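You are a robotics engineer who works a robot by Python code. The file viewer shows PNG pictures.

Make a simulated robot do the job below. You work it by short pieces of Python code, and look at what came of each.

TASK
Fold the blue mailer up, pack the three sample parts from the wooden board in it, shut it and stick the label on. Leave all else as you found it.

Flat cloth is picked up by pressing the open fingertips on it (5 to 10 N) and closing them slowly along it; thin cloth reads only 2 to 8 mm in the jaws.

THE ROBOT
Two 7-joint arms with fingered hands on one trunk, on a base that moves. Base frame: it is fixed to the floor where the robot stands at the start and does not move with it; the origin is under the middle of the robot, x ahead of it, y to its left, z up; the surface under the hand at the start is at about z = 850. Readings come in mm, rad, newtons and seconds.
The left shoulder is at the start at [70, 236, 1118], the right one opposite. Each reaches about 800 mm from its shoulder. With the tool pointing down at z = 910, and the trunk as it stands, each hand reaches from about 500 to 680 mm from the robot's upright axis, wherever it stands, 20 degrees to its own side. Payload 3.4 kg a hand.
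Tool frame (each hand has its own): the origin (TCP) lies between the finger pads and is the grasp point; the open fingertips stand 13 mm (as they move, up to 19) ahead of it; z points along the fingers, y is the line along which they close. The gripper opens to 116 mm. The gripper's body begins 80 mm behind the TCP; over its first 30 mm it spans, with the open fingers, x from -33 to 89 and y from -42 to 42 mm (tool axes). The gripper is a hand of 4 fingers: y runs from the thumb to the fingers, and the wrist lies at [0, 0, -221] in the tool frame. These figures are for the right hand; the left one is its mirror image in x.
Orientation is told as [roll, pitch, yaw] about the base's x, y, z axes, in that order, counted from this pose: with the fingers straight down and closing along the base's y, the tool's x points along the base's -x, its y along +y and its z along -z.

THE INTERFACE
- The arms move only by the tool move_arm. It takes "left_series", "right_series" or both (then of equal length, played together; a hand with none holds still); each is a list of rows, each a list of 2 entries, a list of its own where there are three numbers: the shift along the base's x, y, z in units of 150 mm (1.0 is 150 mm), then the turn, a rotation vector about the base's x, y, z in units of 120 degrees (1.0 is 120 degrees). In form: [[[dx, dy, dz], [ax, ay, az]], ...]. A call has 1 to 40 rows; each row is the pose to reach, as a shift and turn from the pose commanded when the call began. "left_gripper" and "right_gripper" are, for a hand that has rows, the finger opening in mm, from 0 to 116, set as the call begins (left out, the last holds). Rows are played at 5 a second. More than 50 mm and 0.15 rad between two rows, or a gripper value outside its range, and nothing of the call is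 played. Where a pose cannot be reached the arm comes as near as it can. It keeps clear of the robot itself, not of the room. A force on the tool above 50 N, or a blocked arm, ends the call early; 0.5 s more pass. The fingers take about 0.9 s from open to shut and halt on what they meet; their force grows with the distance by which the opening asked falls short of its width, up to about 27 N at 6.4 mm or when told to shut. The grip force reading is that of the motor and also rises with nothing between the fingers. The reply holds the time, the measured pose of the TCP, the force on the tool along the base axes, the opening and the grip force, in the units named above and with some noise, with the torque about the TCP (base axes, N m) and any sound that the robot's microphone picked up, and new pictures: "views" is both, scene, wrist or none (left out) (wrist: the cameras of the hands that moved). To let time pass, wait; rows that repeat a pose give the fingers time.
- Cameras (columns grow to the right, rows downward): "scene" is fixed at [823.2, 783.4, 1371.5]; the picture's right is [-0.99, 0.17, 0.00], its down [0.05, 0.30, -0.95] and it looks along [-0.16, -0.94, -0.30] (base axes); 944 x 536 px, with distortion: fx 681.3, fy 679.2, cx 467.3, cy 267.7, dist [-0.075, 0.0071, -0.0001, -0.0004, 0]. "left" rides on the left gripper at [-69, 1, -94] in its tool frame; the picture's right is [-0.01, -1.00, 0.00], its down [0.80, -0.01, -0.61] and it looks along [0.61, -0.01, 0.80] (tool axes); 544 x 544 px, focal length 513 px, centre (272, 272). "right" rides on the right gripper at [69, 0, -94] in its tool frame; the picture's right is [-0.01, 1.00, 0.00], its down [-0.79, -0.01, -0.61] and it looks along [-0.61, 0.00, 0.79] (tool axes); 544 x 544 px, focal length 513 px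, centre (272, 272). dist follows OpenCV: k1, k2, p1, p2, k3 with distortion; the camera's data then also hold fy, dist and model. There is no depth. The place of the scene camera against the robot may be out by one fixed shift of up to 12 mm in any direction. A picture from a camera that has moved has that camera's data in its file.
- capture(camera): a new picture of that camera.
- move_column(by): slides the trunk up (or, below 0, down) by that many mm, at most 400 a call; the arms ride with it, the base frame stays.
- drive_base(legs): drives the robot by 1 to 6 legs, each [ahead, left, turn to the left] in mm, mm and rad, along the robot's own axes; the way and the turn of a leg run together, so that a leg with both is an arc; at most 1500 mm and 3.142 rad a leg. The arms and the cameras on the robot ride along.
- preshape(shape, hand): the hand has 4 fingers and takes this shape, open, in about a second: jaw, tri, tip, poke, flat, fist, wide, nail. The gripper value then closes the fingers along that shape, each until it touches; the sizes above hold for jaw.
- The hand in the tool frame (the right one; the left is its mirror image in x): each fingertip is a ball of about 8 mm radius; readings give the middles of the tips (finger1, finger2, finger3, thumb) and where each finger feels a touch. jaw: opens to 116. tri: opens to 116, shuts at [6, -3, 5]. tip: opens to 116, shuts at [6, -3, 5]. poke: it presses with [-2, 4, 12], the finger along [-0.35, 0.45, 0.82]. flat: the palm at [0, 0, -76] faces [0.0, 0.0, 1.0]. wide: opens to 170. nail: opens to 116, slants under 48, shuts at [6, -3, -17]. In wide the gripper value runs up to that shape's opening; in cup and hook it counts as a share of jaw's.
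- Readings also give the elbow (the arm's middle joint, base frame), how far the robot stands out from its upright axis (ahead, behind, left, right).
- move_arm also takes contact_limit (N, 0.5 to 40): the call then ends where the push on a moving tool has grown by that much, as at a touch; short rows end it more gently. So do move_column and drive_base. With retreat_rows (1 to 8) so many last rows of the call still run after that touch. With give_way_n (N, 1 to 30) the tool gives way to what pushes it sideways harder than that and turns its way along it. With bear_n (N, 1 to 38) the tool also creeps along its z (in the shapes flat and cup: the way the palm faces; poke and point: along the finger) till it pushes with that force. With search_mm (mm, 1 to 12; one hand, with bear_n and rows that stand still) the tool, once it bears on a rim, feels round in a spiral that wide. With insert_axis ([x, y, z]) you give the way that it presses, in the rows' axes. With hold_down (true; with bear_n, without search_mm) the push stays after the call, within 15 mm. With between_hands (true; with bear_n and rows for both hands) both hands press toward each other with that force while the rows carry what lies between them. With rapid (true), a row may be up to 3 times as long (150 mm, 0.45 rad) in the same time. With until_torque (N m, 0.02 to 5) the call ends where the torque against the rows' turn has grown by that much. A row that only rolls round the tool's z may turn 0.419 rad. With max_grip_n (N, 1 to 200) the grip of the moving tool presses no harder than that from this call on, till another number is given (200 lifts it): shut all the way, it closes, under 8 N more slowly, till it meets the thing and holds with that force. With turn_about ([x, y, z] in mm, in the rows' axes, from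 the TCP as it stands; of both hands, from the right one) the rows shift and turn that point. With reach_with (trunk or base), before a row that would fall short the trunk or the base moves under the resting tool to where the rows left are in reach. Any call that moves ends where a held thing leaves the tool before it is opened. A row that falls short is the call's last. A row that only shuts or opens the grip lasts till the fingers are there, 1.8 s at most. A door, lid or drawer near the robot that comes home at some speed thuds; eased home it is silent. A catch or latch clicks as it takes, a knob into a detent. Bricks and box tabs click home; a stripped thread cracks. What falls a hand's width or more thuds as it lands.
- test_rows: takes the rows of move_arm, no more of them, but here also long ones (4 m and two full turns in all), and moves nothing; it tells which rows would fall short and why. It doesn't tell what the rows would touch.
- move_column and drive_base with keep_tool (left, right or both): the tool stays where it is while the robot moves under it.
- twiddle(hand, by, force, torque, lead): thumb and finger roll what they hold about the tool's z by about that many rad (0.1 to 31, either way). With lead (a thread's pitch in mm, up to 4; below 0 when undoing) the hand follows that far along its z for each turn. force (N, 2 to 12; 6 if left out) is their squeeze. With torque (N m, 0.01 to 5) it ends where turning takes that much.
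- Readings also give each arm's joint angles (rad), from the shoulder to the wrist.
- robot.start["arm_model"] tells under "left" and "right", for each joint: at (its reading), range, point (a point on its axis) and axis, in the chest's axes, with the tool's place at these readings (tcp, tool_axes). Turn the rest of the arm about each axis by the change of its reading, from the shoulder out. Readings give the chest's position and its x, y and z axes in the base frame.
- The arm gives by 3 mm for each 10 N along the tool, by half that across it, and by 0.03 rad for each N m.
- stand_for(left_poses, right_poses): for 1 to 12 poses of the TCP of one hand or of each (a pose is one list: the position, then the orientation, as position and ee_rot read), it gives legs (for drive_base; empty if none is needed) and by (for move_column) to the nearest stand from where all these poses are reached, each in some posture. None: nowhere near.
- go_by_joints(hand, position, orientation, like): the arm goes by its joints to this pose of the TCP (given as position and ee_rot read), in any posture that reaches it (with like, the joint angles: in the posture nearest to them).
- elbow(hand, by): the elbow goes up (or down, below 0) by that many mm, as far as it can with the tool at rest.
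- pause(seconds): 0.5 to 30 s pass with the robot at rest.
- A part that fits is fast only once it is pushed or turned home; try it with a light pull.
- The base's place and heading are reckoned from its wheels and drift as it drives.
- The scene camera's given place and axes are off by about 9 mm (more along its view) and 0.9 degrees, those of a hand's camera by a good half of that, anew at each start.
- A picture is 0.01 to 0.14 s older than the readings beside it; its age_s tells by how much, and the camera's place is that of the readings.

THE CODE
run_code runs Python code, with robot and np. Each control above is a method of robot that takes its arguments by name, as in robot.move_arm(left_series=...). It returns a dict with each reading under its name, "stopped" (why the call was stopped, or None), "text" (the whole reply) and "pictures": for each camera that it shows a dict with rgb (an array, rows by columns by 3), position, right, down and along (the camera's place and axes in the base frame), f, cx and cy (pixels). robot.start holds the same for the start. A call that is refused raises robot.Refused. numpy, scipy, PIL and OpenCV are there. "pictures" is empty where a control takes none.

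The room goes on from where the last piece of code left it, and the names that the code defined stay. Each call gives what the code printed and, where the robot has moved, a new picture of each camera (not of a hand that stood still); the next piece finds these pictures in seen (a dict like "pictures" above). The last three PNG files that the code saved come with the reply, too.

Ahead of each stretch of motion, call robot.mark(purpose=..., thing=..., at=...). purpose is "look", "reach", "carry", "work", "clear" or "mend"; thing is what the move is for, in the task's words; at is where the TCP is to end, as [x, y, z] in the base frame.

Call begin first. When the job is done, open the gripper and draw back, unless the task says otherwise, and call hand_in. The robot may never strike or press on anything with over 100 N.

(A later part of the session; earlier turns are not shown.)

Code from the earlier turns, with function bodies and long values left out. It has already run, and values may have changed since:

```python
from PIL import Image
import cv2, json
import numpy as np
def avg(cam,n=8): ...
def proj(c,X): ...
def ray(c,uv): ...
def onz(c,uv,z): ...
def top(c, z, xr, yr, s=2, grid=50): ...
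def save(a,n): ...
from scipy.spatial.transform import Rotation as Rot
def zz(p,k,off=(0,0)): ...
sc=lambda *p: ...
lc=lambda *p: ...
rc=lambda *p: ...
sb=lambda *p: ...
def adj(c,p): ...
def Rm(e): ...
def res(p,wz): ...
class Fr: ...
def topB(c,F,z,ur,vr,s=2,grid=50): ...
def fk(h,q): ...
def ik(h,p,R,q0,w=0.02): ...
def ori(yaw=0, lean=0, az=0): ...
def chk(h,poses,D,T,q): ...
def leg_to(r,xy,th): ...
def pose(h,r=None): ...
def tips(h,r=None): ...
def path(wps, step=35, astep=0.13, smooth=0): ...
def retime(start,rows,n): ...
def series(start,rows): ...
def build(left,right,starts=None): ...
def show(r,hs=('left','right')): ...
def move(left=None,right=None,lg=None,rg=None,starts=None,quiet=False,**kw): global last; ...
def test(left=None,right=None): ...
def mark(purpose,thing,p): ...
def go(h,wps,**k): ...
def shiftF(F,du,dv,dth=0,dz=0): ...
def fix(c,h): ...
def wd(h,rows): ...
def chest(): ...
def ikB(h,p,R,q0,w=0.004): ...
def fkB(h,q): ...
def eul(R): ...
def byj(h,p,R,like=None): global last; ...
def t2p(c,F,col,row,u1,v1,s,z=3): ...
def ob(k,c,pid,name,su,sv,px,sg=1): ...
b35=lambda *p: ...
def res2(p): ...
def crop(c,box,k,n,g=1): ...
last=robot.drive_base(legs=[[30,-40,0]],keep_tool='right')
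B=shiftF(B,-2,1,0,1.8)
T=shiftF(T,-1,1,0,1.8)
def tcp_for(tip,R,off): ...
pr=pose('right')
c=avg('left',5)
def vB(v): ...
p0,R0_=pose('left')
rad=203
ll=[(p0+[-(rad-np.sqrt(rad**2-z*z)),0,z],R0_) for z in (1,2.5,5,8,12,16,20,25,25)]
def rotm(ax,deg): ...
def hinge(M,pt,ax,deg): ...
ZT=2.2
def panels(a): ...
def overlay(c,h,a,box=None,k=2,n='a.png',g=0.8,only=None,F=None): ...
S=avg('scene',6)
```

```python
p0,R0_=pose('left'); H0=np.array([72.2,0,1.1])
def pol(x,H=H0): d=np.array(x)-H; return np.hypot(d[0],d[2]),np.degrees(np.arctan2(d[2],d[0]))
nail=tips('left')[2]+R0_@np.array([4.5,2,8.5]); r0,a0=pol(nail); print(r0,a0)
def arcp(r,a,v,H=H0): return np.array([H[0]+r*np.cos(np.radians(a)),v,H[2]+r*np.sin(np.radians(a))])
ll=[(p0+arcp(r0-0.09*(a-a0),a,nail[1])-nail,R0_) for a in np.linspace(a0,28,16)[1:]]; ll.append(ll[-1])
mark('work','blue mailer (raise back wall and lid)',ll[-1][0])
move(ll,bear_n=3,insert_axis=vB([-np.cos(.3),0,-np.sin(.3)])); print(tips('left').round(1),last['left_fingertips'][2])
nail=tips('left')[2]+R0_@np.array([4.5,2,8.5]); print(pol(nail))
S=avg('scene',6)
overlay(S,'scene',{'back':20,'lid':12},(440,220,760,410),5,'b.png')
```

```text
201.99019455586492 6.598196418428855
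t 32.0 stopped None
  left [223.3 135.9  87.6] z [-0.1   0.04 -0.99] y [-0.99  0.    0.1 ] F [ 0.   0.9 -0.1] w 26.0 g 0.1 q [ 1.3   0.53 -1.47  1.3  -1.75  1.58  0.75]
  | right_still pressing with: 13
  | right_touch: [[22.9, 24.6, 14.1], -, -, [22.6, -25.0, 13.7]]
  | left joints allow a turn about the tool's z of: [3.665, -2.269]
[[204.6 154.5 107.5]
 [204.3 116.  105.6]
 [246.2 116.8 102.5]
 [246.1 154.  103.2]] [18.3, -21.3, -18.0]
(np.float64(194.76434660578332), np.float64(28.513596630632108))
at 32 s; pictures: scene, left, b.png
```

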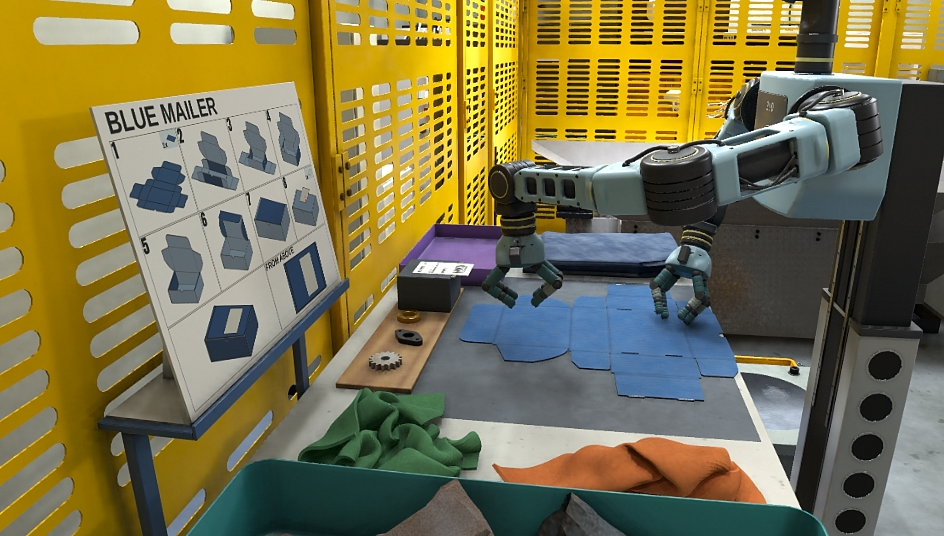

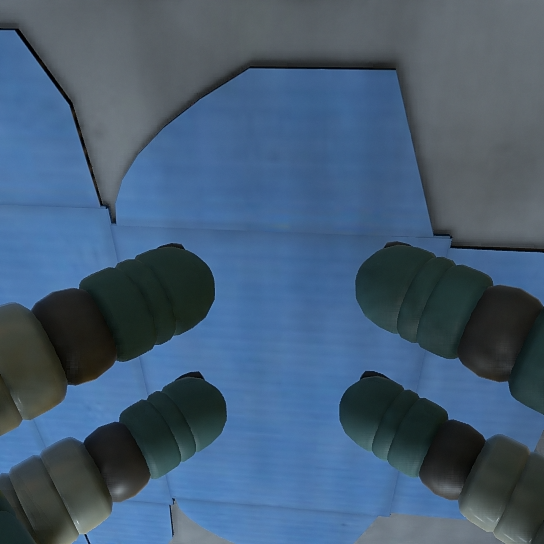

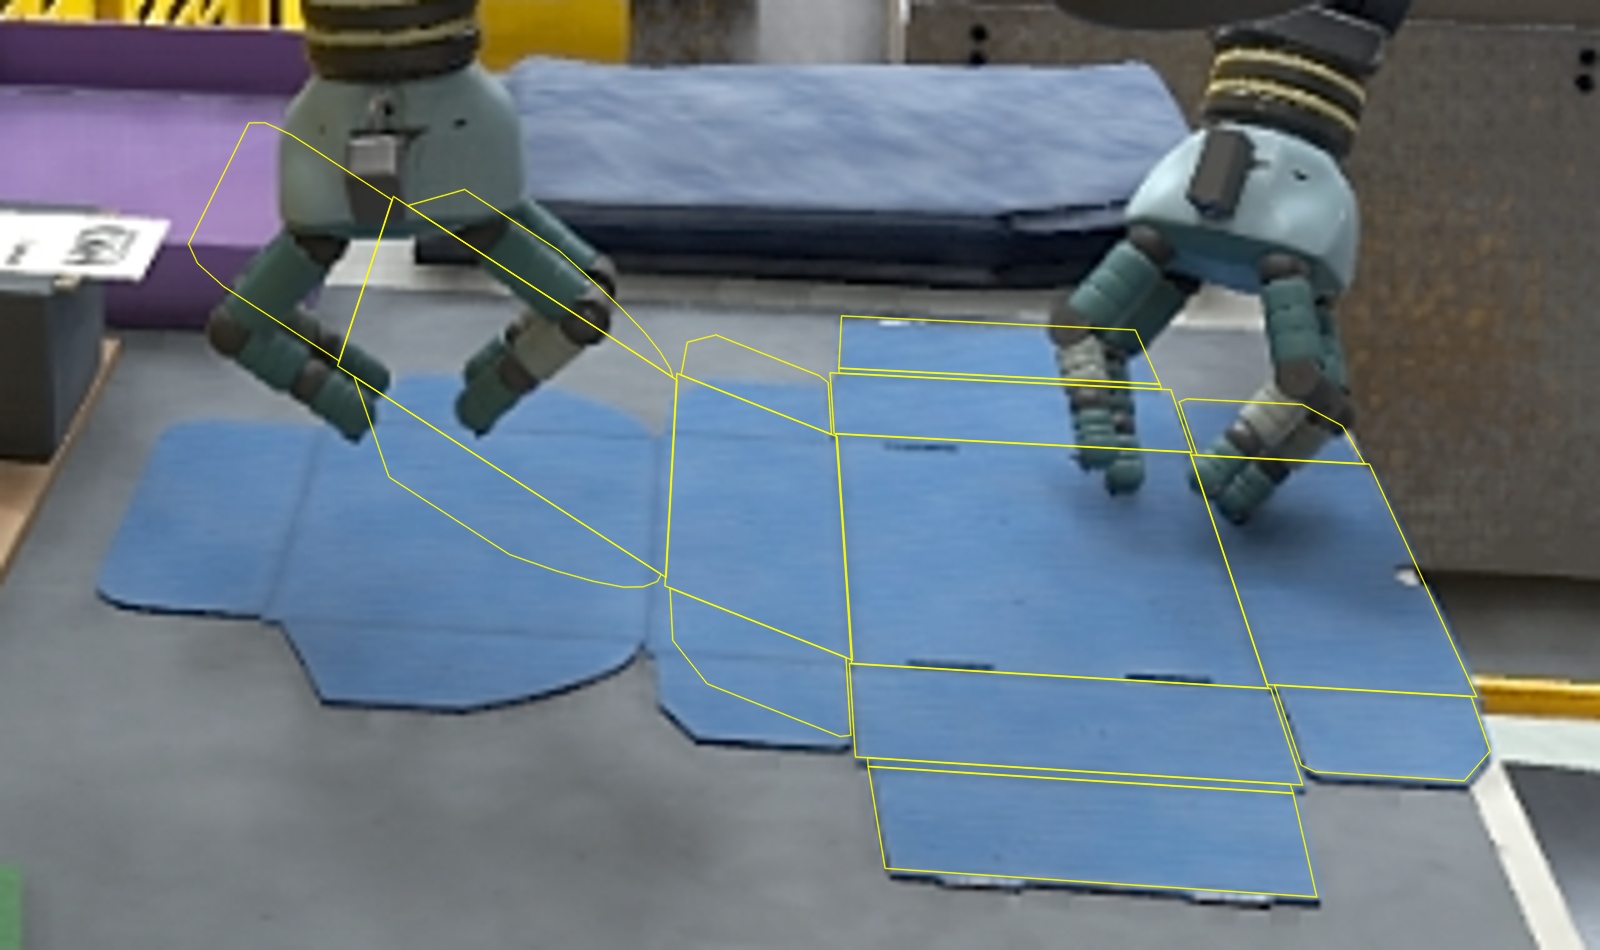

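```python
mark('reach','blue mailer (front wall)',pose('left')[0]+[-80,35,0])
last=robot.drive_base(legs=[[-80,35,0]],keep_tool='right'); show(last)
print(B.b(list(last['robot x, y, heading'][:2])+[0]))
Lc=avg('left',4)
save(topB(fix(Lc,'left'),B,2.2,(40,260),(-130,240),4,10),'b.png')
RF=ori(90,20,-160)
ll=go('left',[((60,110,70),ori(50)),((18,70,25),ori(5))],smooth=2)
rr=go('right',[((-75,-42,60),ori(70,27,-135)),((-135,-45,40),RF)],step=15,smooth=2)
test(ll,rr)
```

```text
t 34.6 stopped None
  left [145.2 169.1  87.5] z [-0.1   0.04 -0.99] y [-0.99  0.01  0.1 ] F [0.3 0.1 0.6] w 26.0 g 0.1 q [ 1.3   0.53 -1.47  1.3  -1.74  1.58  0.76]
  right [-49.8 -39.2  26.9] z [ 0.27  0.47 -0.84] y [-0.87  0.5   0.  ] F [ 0.  -2.4 12.9] w 28.7 g 0.0 q [ 0.54  0.89 -1.32  2.28  0.55 -0.98 -1.23]
  | right_still pressing with: 13
  | right_touch: [[22.7, 27.7, 14.0], -, -, [22.7, -23.6, 13.9]]
[-380.11907483   -5.50731095 -850.3       ]
TEST every row is in reach
left fingertips at the last pose, as now bent (base frame): [[352.0, -259.0, 893.0], [315.0, -249.0, 893.0], [305.0, -290.0, 894.0], [342.0, -299.0, 893.0]]
right fingertips at the last pose, as now bent (base frame): [[119.0, -342.0, 871.0], [132.0, -307.0, 876.0], [172.0, -322.0, 890.0], [159.0, -358.0, 886.0]]
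at 35 s; pictures: scene, left, b.png
```

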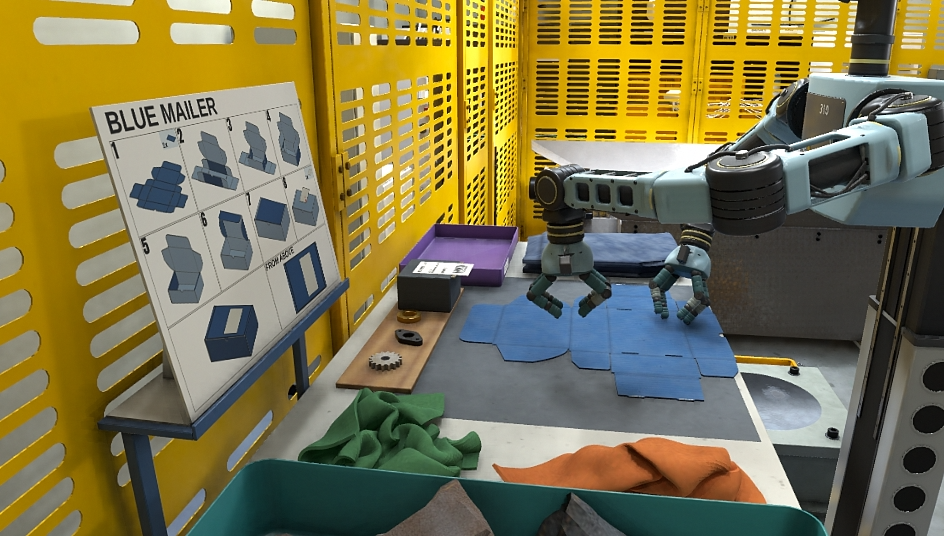

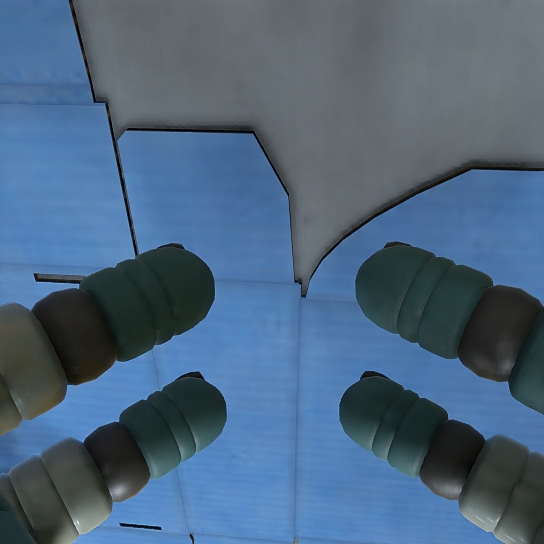

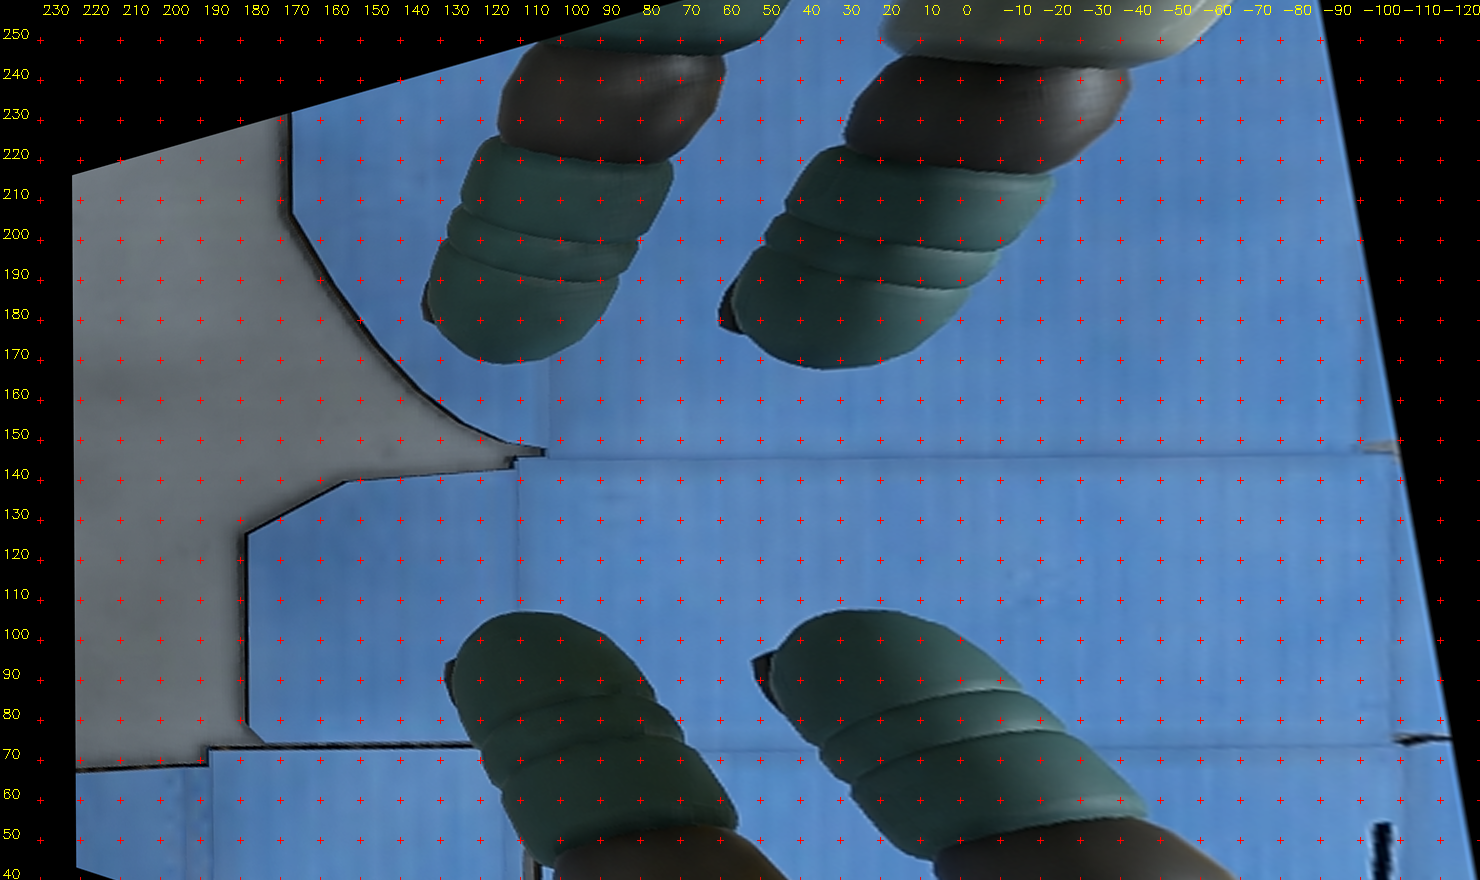

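```python
B=shiftF(B,1,0.5,0.25); T=shiftF(T,1,0.5,0)
RF=ori(90,20,-172)
ll=go('left',[((60,110,60),ori(50)),((20,70,12),ori(0))],smooth=2)
rr=go('right',[((-75,-45,55),ori(70,27,-135)),((-135,-50,32),RF)],step=15,smooth=2)
t=robot.test_rows(**build(ll,rr)); print(t['text'])
if 'fall short' not in t['text']:
    mark('reach','blue mailer (front wall)',rr[-1][0])
    move(ll,rr,lg=40,rg=34)
    print(tips('left').round(1),tips('right').round(1))
    Rc=avg('right',4)
    save(topB(fix(Rc,'right'),B,2.2,(-190,-60),(-130,190),5,10),'b.png')
```

```text
every row is in reach
left fingertips at the last pose, as now bent (base frame): [[356.0, -261.0, 880.0], [320.0, -248.0, 880.0], [306.0, -288.0, 881.0], [342.0, -300.0, 880.0]]
right fingertips at the last pose, as now bent (base frame): [[118.0, -348.0, 864.0], [131.0, -312.0, 866.0], [172.0, -327.0, 882.0], [158.0, -363.0, 879.0]]
t 37.7 stopped None
  left [19.4 70.2 10.7] z [-0. -0. -1.] y [ 0.  1. -0.] F [-0.7  0.5  0.6] w 40.1 g 0.0 q [ 1.2   0.53 -1.7   1.78 -1.96  1.34 -0.26]
  right [-134.7  -50.3   27.1] z [ 0.34  0.05 -0.94] y [-0.94  0.01 -0.34] F [-0.1  0.3  0.3] w 33.5 g 0.1 q [ 0.64  0.57 -1.66  2.39  0.24 -1.74 -1.42]
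  | left joints allow a turn about the tool's z of: [2.793, -3.84]
  | right joints allow a turn about the tool's z of: [3.491, -2.793]
[[37.6 95.6 26.1]
 [ 0.8 96.7 25.2]
 [ 0.8 44.3 27.2]
 [38.8 44.  27. ]] [[-157.5  -68.5   12.5]
 [-157.1  -30.    15.2]
 [-109.6  -31.2   32.3]
 [-110.4  -69.1   29.7]]
at 38 s; pictures: scene, right, left, b.png
```

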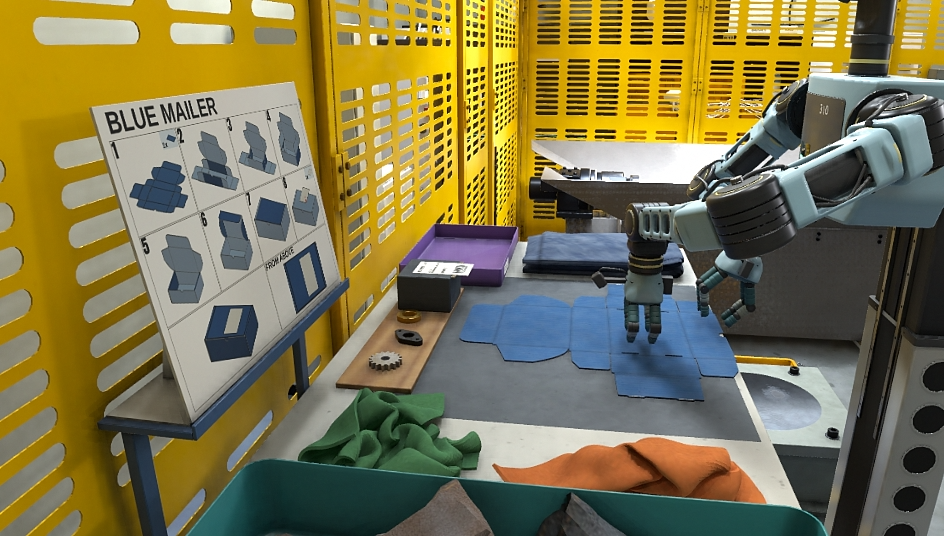

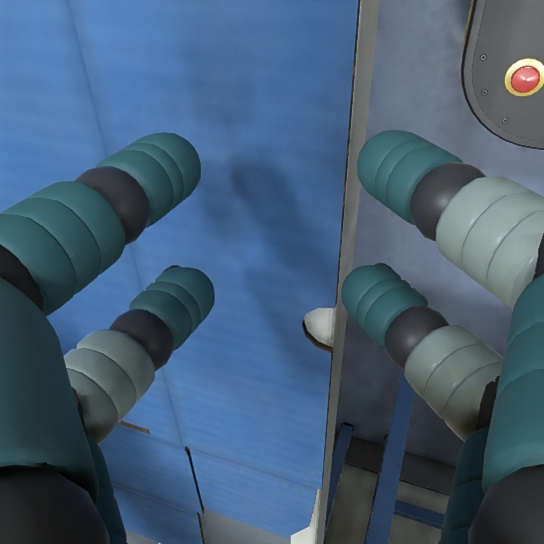

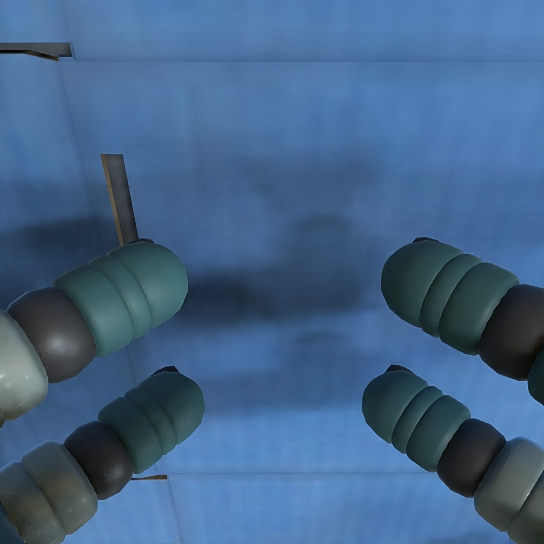

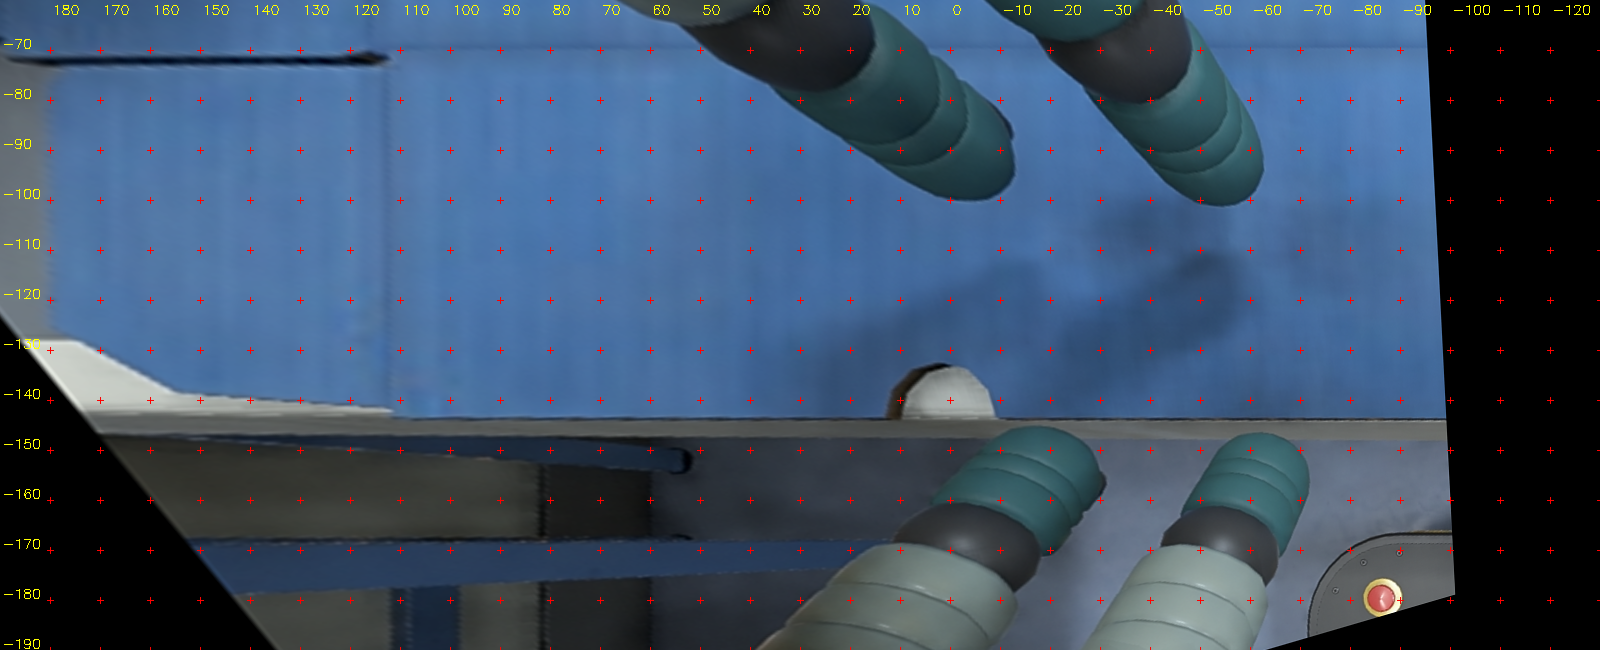

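```python
pl,Rl=pose('left'); pr,Rr=pose('right'); f2=np.array([-18.7,25,4.5])
print(last['right_fingertips'])
ll=go('left',[((20,70,-2.5),ori(0))],step=7)
rr=go('right',[(tcp_for((-156,-30,-1.5),RF,f2),RF)],step=8)
mark('reach','blue mailer (front wall)',rr[-1][0])
move(ll,rr,quiet=True); print(tips('left')[:,2].round(1),tips('right').round(1))
move([pose('left')]*4,bear_n=12,hold_down=True)
pr,Rr=pose('right')
move(None,[(pr+[1.5*k,0,0],Rr) for k in range(1,8)],contact_limit=3); print(tips('right').round(1))
```

```text
[[18.8, 26.2, 5.0], [-19.8, 25.4, 4.5], [-19.2, -25.1, 4.6], [18.8, -24.0, 4.9]]
[14.7 13.8 15.8 15.6] [[-158.   -67.5   -5.1]
 [-157.5  -28.9   -2.5]
 [-110.   -30.2   14.5]
 [-110.8  -68.1   12. ]]
t 40.1 stopped None
  left [21.  70.4 -4.2] z [ 0. -0. -1.] y [-0.  1. -0.] F [-0.9  1.2 13.1] w 38.1 g 0.2 q [ 1.17  0.52 -1.71  1.74 -1.98  1.31 -0.26]
  | left_mean force: [-0.03, 0.85, 9.25]
  | left_still pressing with: 12
  | left_touch: [[-19.2, 25.2, -6.9], [18.7, 25.2, -7.2], [18.9, -25.5, -7.3], [-18.1, -25.0, -6.4]]
  | right_mean force: [-0.03, 0.0, 0.21]
  | left joints allow a turn about the tool's z of: [2.793, -3.84]
t 42.1 stopped stopped in row 7 (right hand): the force on the tool changed by as much as was asked; the commanded pose now lies on the row's line, as far along as the tool got
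  right [-129.1  -50.1   10.1] z [ 0.34  0.05 -0.94] y [-0.94  0.01 -0.34] F [-2.5 -0.2  0.5] w 34.1 g 0.1 q [ 0.64  0.57 -1.67  2.33  0.24 -1.68 -1.44]
  | left_still pressing with: 12
  | left_touch: [[-17.9, 24.9, -6.0], [18.6, 24.6, -5.9], [19.9, -24.4, -5.9], [-18.4, -26.3, -5.7]]
  | right_touch: [[19.1, 19.8, 7.1], [-19.0, 19.5, 7.0], -, -]
  | right joints allow a turn about the tool's z of: [4.712, -2.793]
  | stopped in row 7 (right hand): the force on the tool changed by as much as was asked; the commanded pose now lies on the row's line, as far along as the tool got
[[-151.8  -69.    -4.4]
 [-151.9  -29.8   -1.8]
 [-104.   -31.1   15.2]
 [-104.8  -69.    12.7]]
at 42 s; pictures: scene, right, left
```

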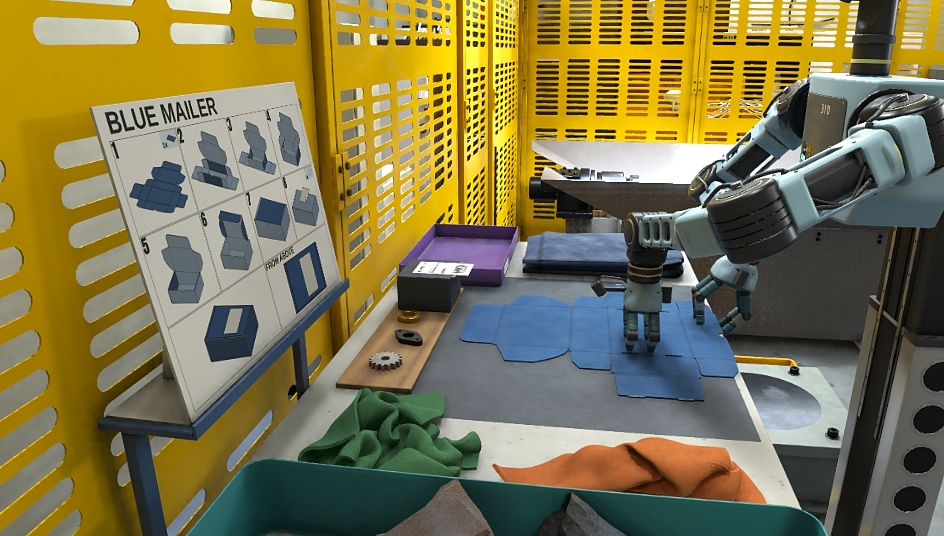

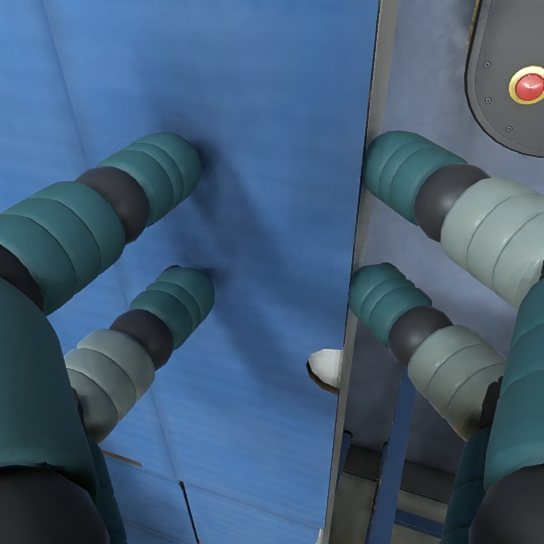

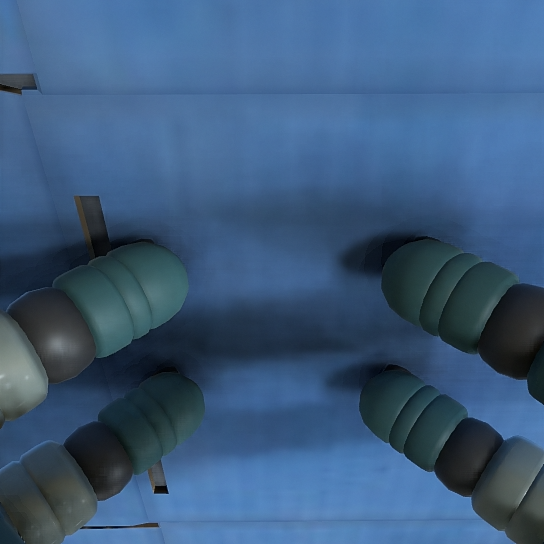

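```python
pr,Rr=pose('right'); HF=np.array([-72.2,0,1.1]); c0=tips('right')[1]
def eF(t): t=np.radians(t); return np.array([-np.cos(t),0,np.sin(t)])
def nF(t): t=np.radians(t); return np.array([-np.sin(t),0,-np.cos(t)])
rr=[(pr+[0,0,1],Rr),(pr+[0,0,2],Rr)]+[(pr+[0,0,2]+71.7*(eF(t)-eF(0)),Rr) for t in (1.5,3.5,6,9,13,17,21,25,30,35,40,45,45)]
mark('work','blue mailer (raise front wall)',rr[-1][0])
move(None,rr,bear_n=4,insert_axis=vB([1,0,-0.25])); print(tips('right').round(1))
S=avg('scene',4); overlay(S,'scene',{'front':45},(560,240,800,410),6,'b.png')
```

```text
t 45.5 stopped None
  right [-98.6 -48.3  61.3] z [ 0.34  0.05 -0.94] y [-0.94  0.01 -0.34] F [-0.3  0.1  0.3] w 33.6 g 0.1 q [ 0.72  0.56 -1.52  2.4   0.41 -1.78 -1.49]
  | left_still pressing with: 12
  | left_touch: [[-17.9, 26.3, -5.7], [19.2, 26.3, -6.5], [19.4, -25.7, -5.6], [-18.2, -26.4, -6.9]]
  | right joints allow a turn about the tool's z of: [3.491, -2.618]
[[-119.9  -66.2   47.6]
 [-121.3  -28.8   50.2]
 [ -73.5  -29.3   66.4]
 [ -74.3  -67.2   63.9]]
at 45 s; pictures: scene, right, b.png
```

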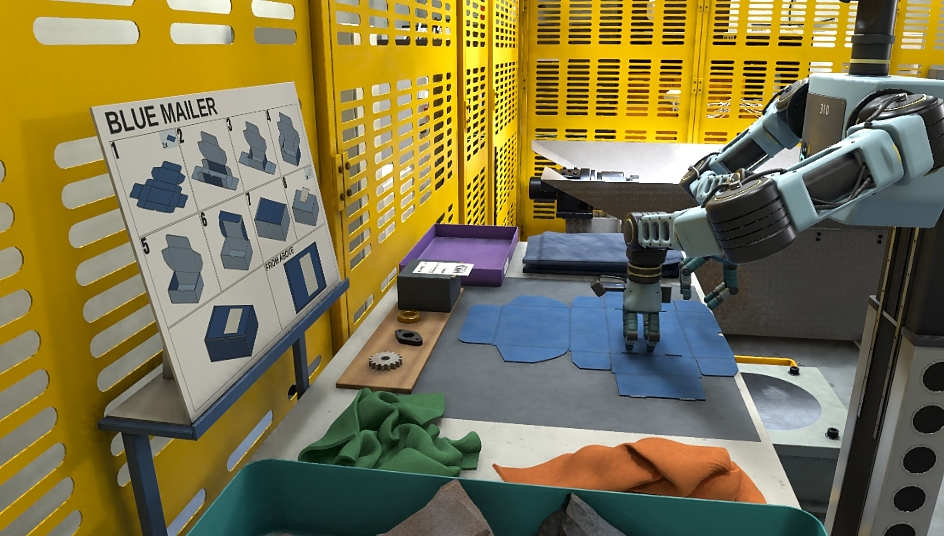

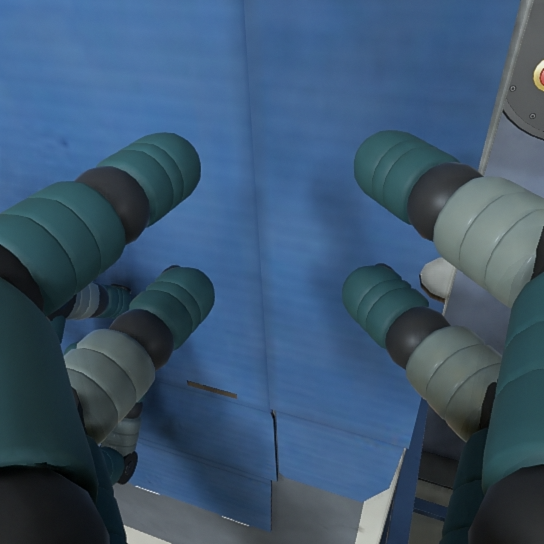

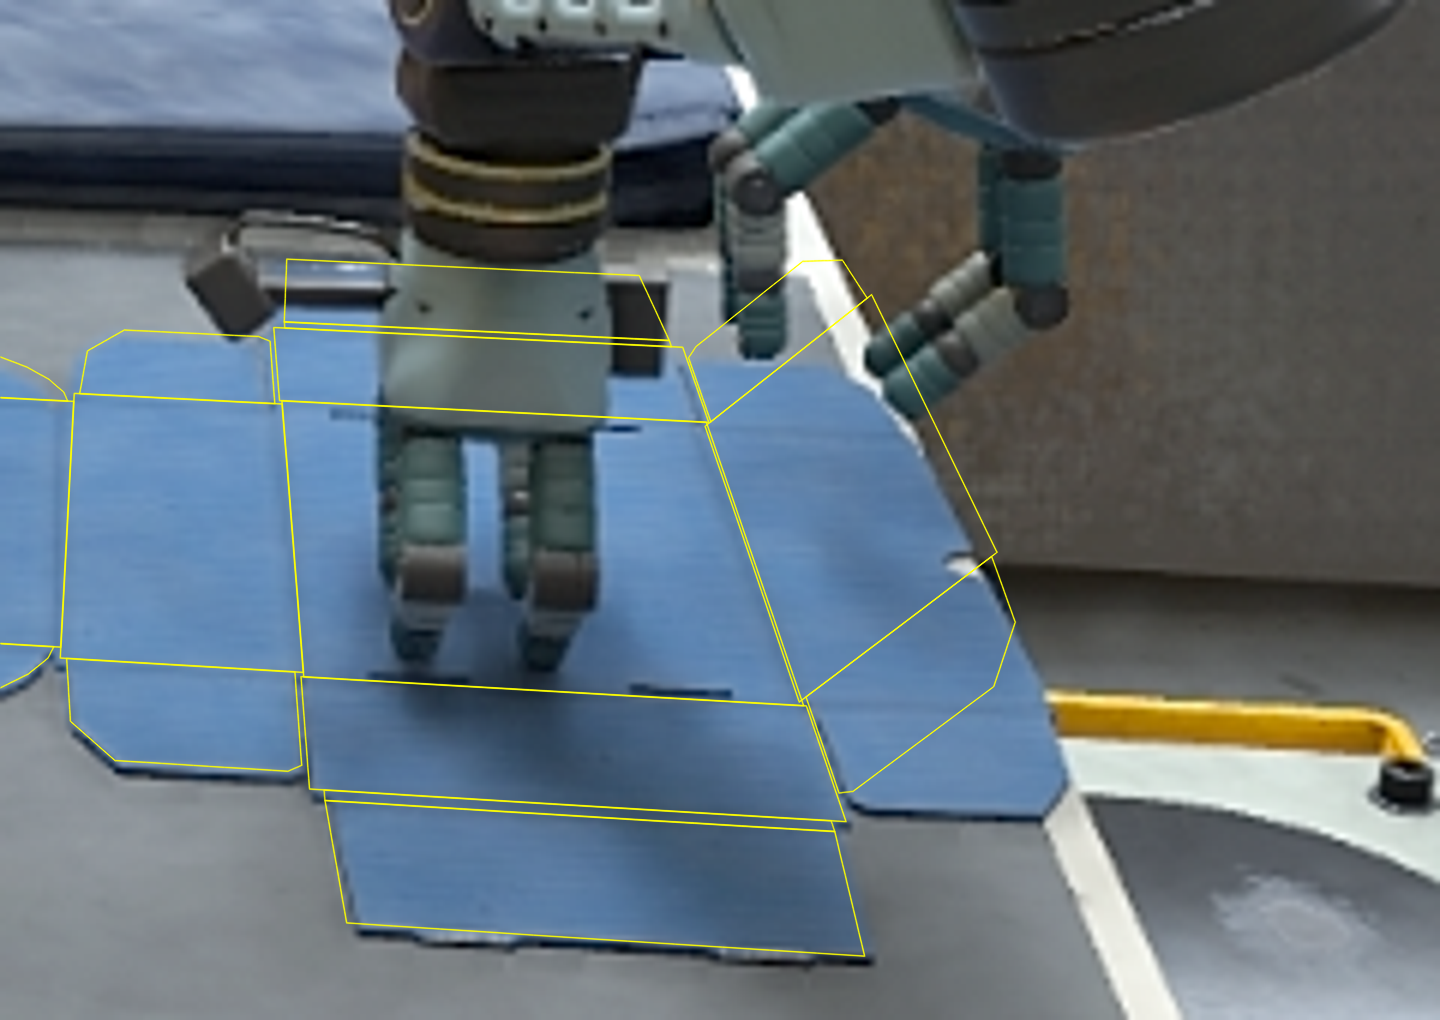

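```python
Rc2=avg('right',5); Lc2=avg('left',4)
save(topB(fix(Rc2,'right'),B,2.2,(-170,-30),(-130,220),5,10),'a.png')
save(topB(fix(Lc2,'left'),B,2.2,(-90,90),(-10,130),5,10),'b.png')
crop(Rc2,(340,0,544,544),3.3,'c.png',0.8)
```

```text
at 45 s; pictures: a.png, b.png, c.png
```

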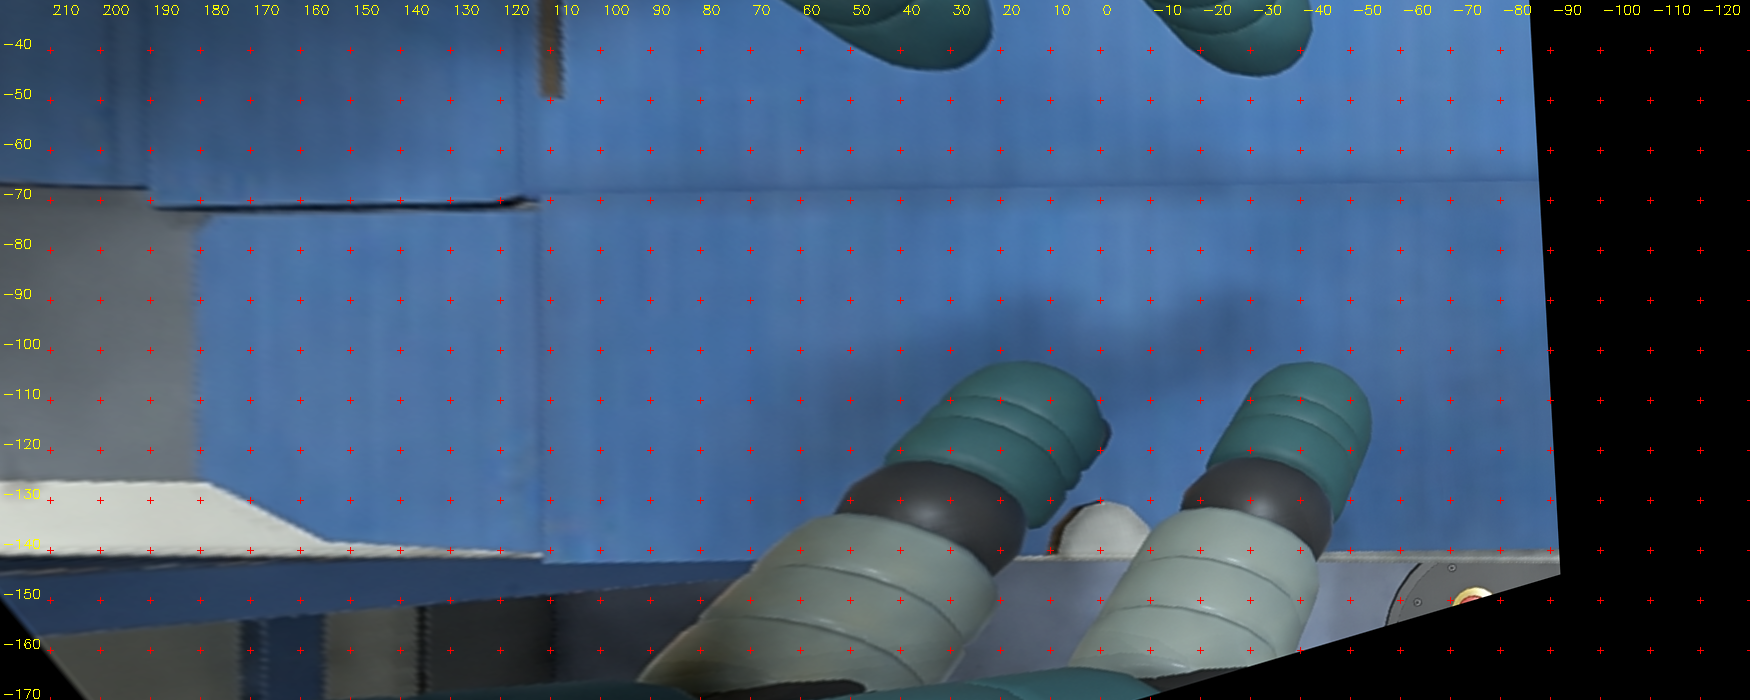

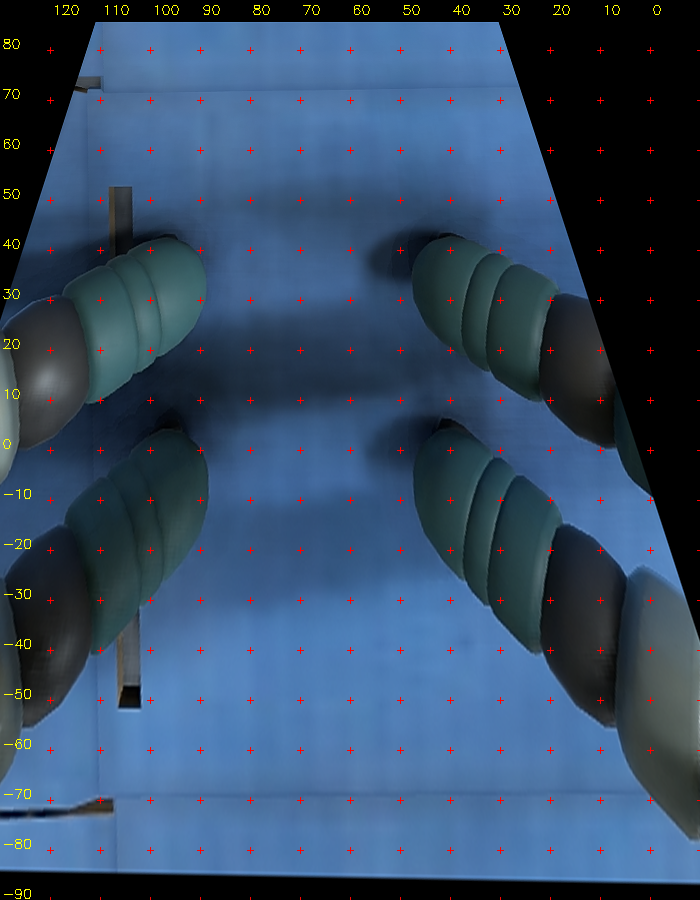

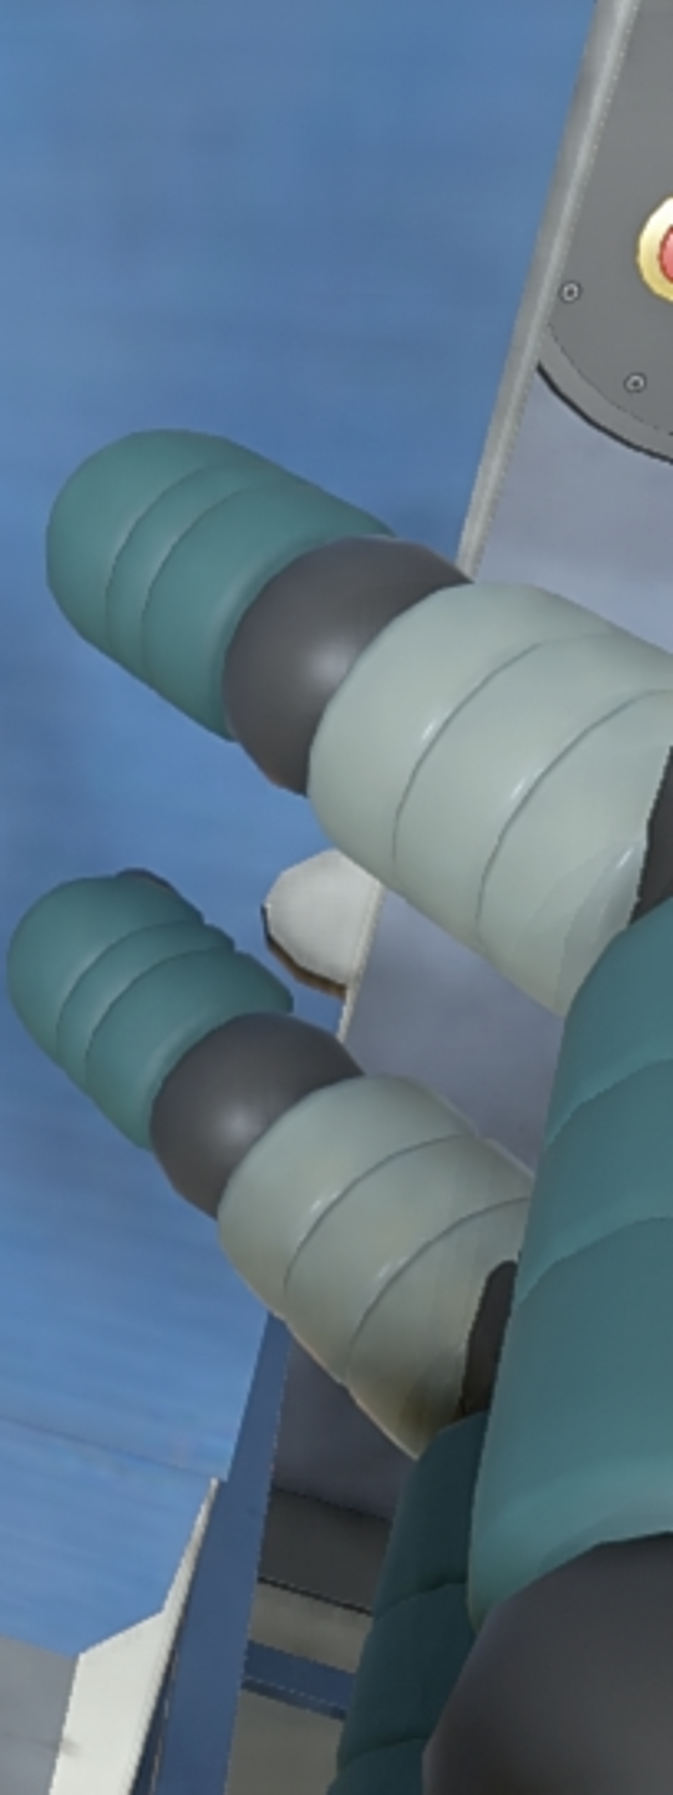

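```python
B=shiftF(B,2,0,0.6)
mark('mend','blue mailer (slide it over the edge)',(20,60,15))
move(go('left',[((26,67,24),ori(0))],step=15),quiet=True)
move(go('left',[((34,62,26),ori(0)),((40,60,22),ori(0)),((40,60,17),ori(0))],step=6),lg=116)
print(tips('left').round(1))
pl,Rl=pose('left')
ll=[(pl,Rl)]*4+path([(pl,Rl),(pl+[-25,0,0],Rl)],step=5)+[(pl+[-25,0,0],Rl)]
move(ll,bear_n=4)
Rc2=avg('right',4)
save(topB(fix(Rc2,'right'),B,2.2,(-180,-40),(-130,220),5,10),'a.png')
```

```text
t 47.9 stopped None
  left [38.8 59.2 16.7] z [-0. -0. -1.] y [-0.  1. -0.] F [0.7 0.2 0.1] w 116.0 g 0.0 q [ 1.21  0.47 -1.67  1.68 -1.93  1.35 -0.29]
  | left joints allow a turn about the tool's z of: [2.793, -3.84]
[[ 57.9 125.3  11.2]
 [ 19.7 126.   12.1]
 [ 19.7  -6.7  11.6]
 [ 58.   -7.3  11.7]]
t 50.3 stopped None
  left [15.2 59.1 14.8] z [ 0.  0. -1.] y [-0.  1.  0.] F [2.  0.4 4.5] w 115.0 g 0.0 q [ 1.19  0.5  -1.69  1.78 -1.97  1.36 -0.21]
  | left_touch: [[-18.8, 67.1, 10.7], [19.0, 66.0, 11.4], [19.2, -65.2, 10.6], [-18.3, -65.8, 10.8]]
  | left joints allow a turn about the tool's z of: [2.793, -3.84]
at 50 s; pictures: scene, left, a.png
```

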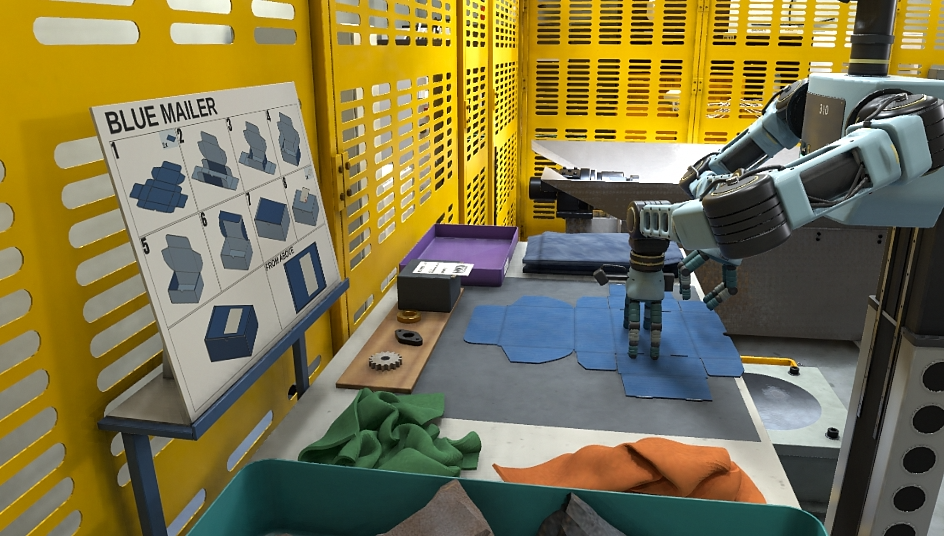

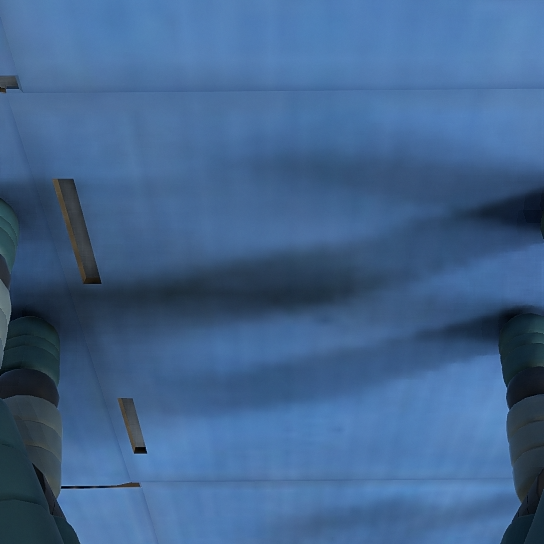

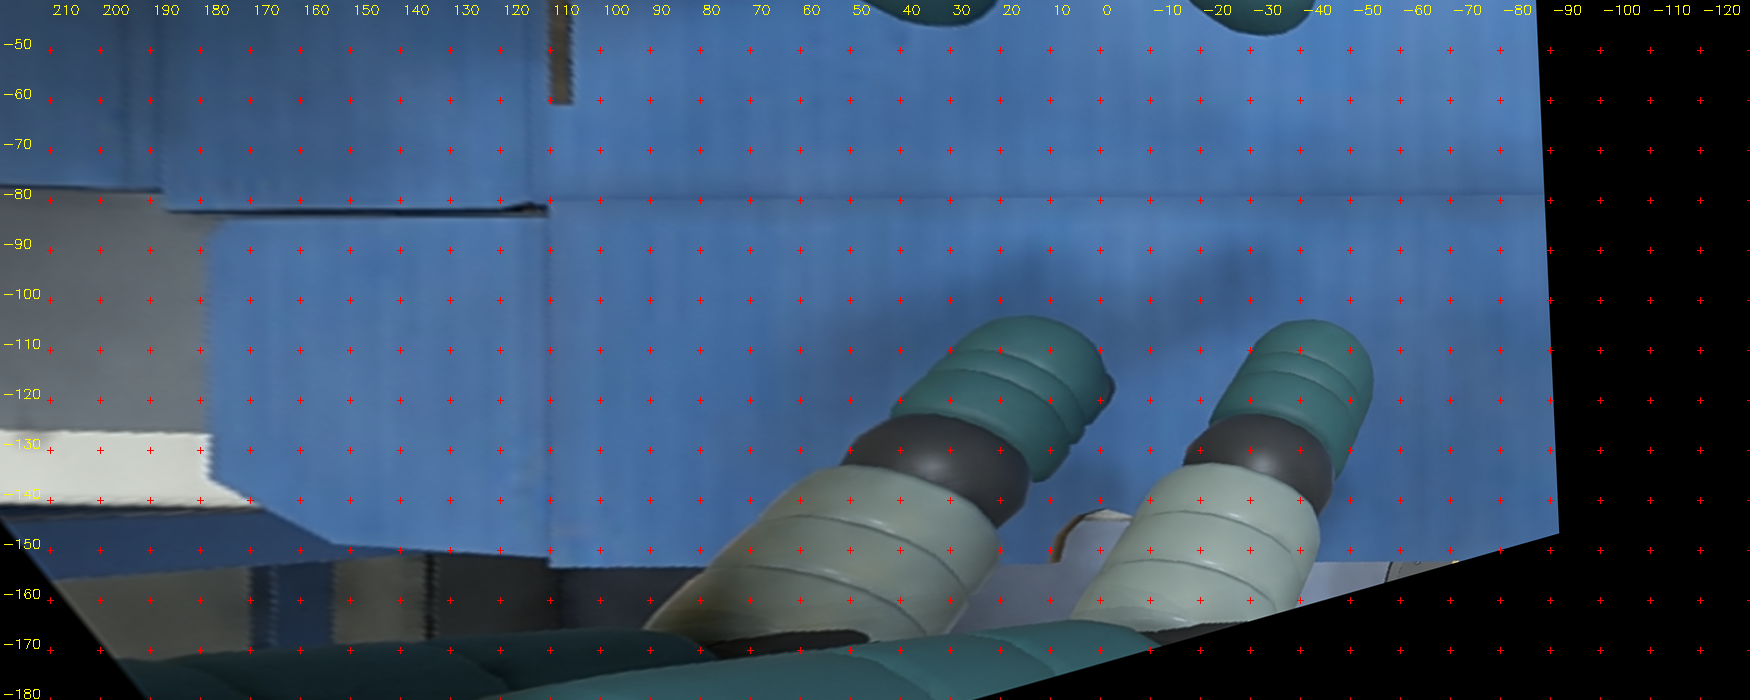

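```python
pl,Rl=pose('left')
move(path([(pl,Rl),(pl+[-13,0,0],Rl)],step=5)+[(pl+[-13,0,0],Rl)]*3,bear_n=9,hold_down=True)
Rc2=avg('right',4); Lc2=avg('left',4)
save(topB(fix(Rc2,'right'),B,2.2,(-180,-40),(-130,220),5,10),'a.png')
save(topB(fix(Lc2,'left'),B,2.2,(-110,70),(-10,130),4,10),'b.png')
RF=ori(90,25,-174); f2=np.array([-18.7,36,4.5])
rr=go('right',[(tcp_for((-178,-38,25),RF,f2),RF),(tcp_for((-184,-38,-16),RF,f2),RF),(tcp_for((-166,-38,-16),RF,f2),RF)],step=15,smooth=1)
test(None,rr)
```

```text
t 52.1 stopped None
  left [ 3.  58.7 13.7] z [ 0.  0. -1.] y [-0.  1.  0.] F [ 2.6 -0.2 10.5] w 115.9 g 0.1 q [ 1.19  0.51 -1.7   1.82 -1.99  1.36 -0.18]
  | left_mean force: [2.63, -1.01, 9.42]
  | left_still pressing with: 9
  | left_touch: [[-19.3, 65.9, 11.5], [18.7, 66.0, 11.9], [18.9, -67.0, 11.3], [-19.3, -66.2, 11.1]]
  | right_mean force: [-0.1, -0.06, -0.21]
  | left joints allow a turn about the tool's z of: [2.793, -3.84]
TEST right hand would fall short: row 3, 4, 5, 6, 7 (row 3: the arm would meet the robot's body; short by 7.0 mm and 0.017 rad; another posture of the arm reaches the last pose; with reach_with the robot looks for a place from which the rows are in reach)
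right fingertips at the last pose, as now bent (base frame): [[119.0, -356.0, 837.0], [131.0, -320.0, 840.0], [174.0, -335.0, 860.0], [162.0, -371.0, 858.0]]
at 52 s; pictures: scene, left, a.png, b.png
```

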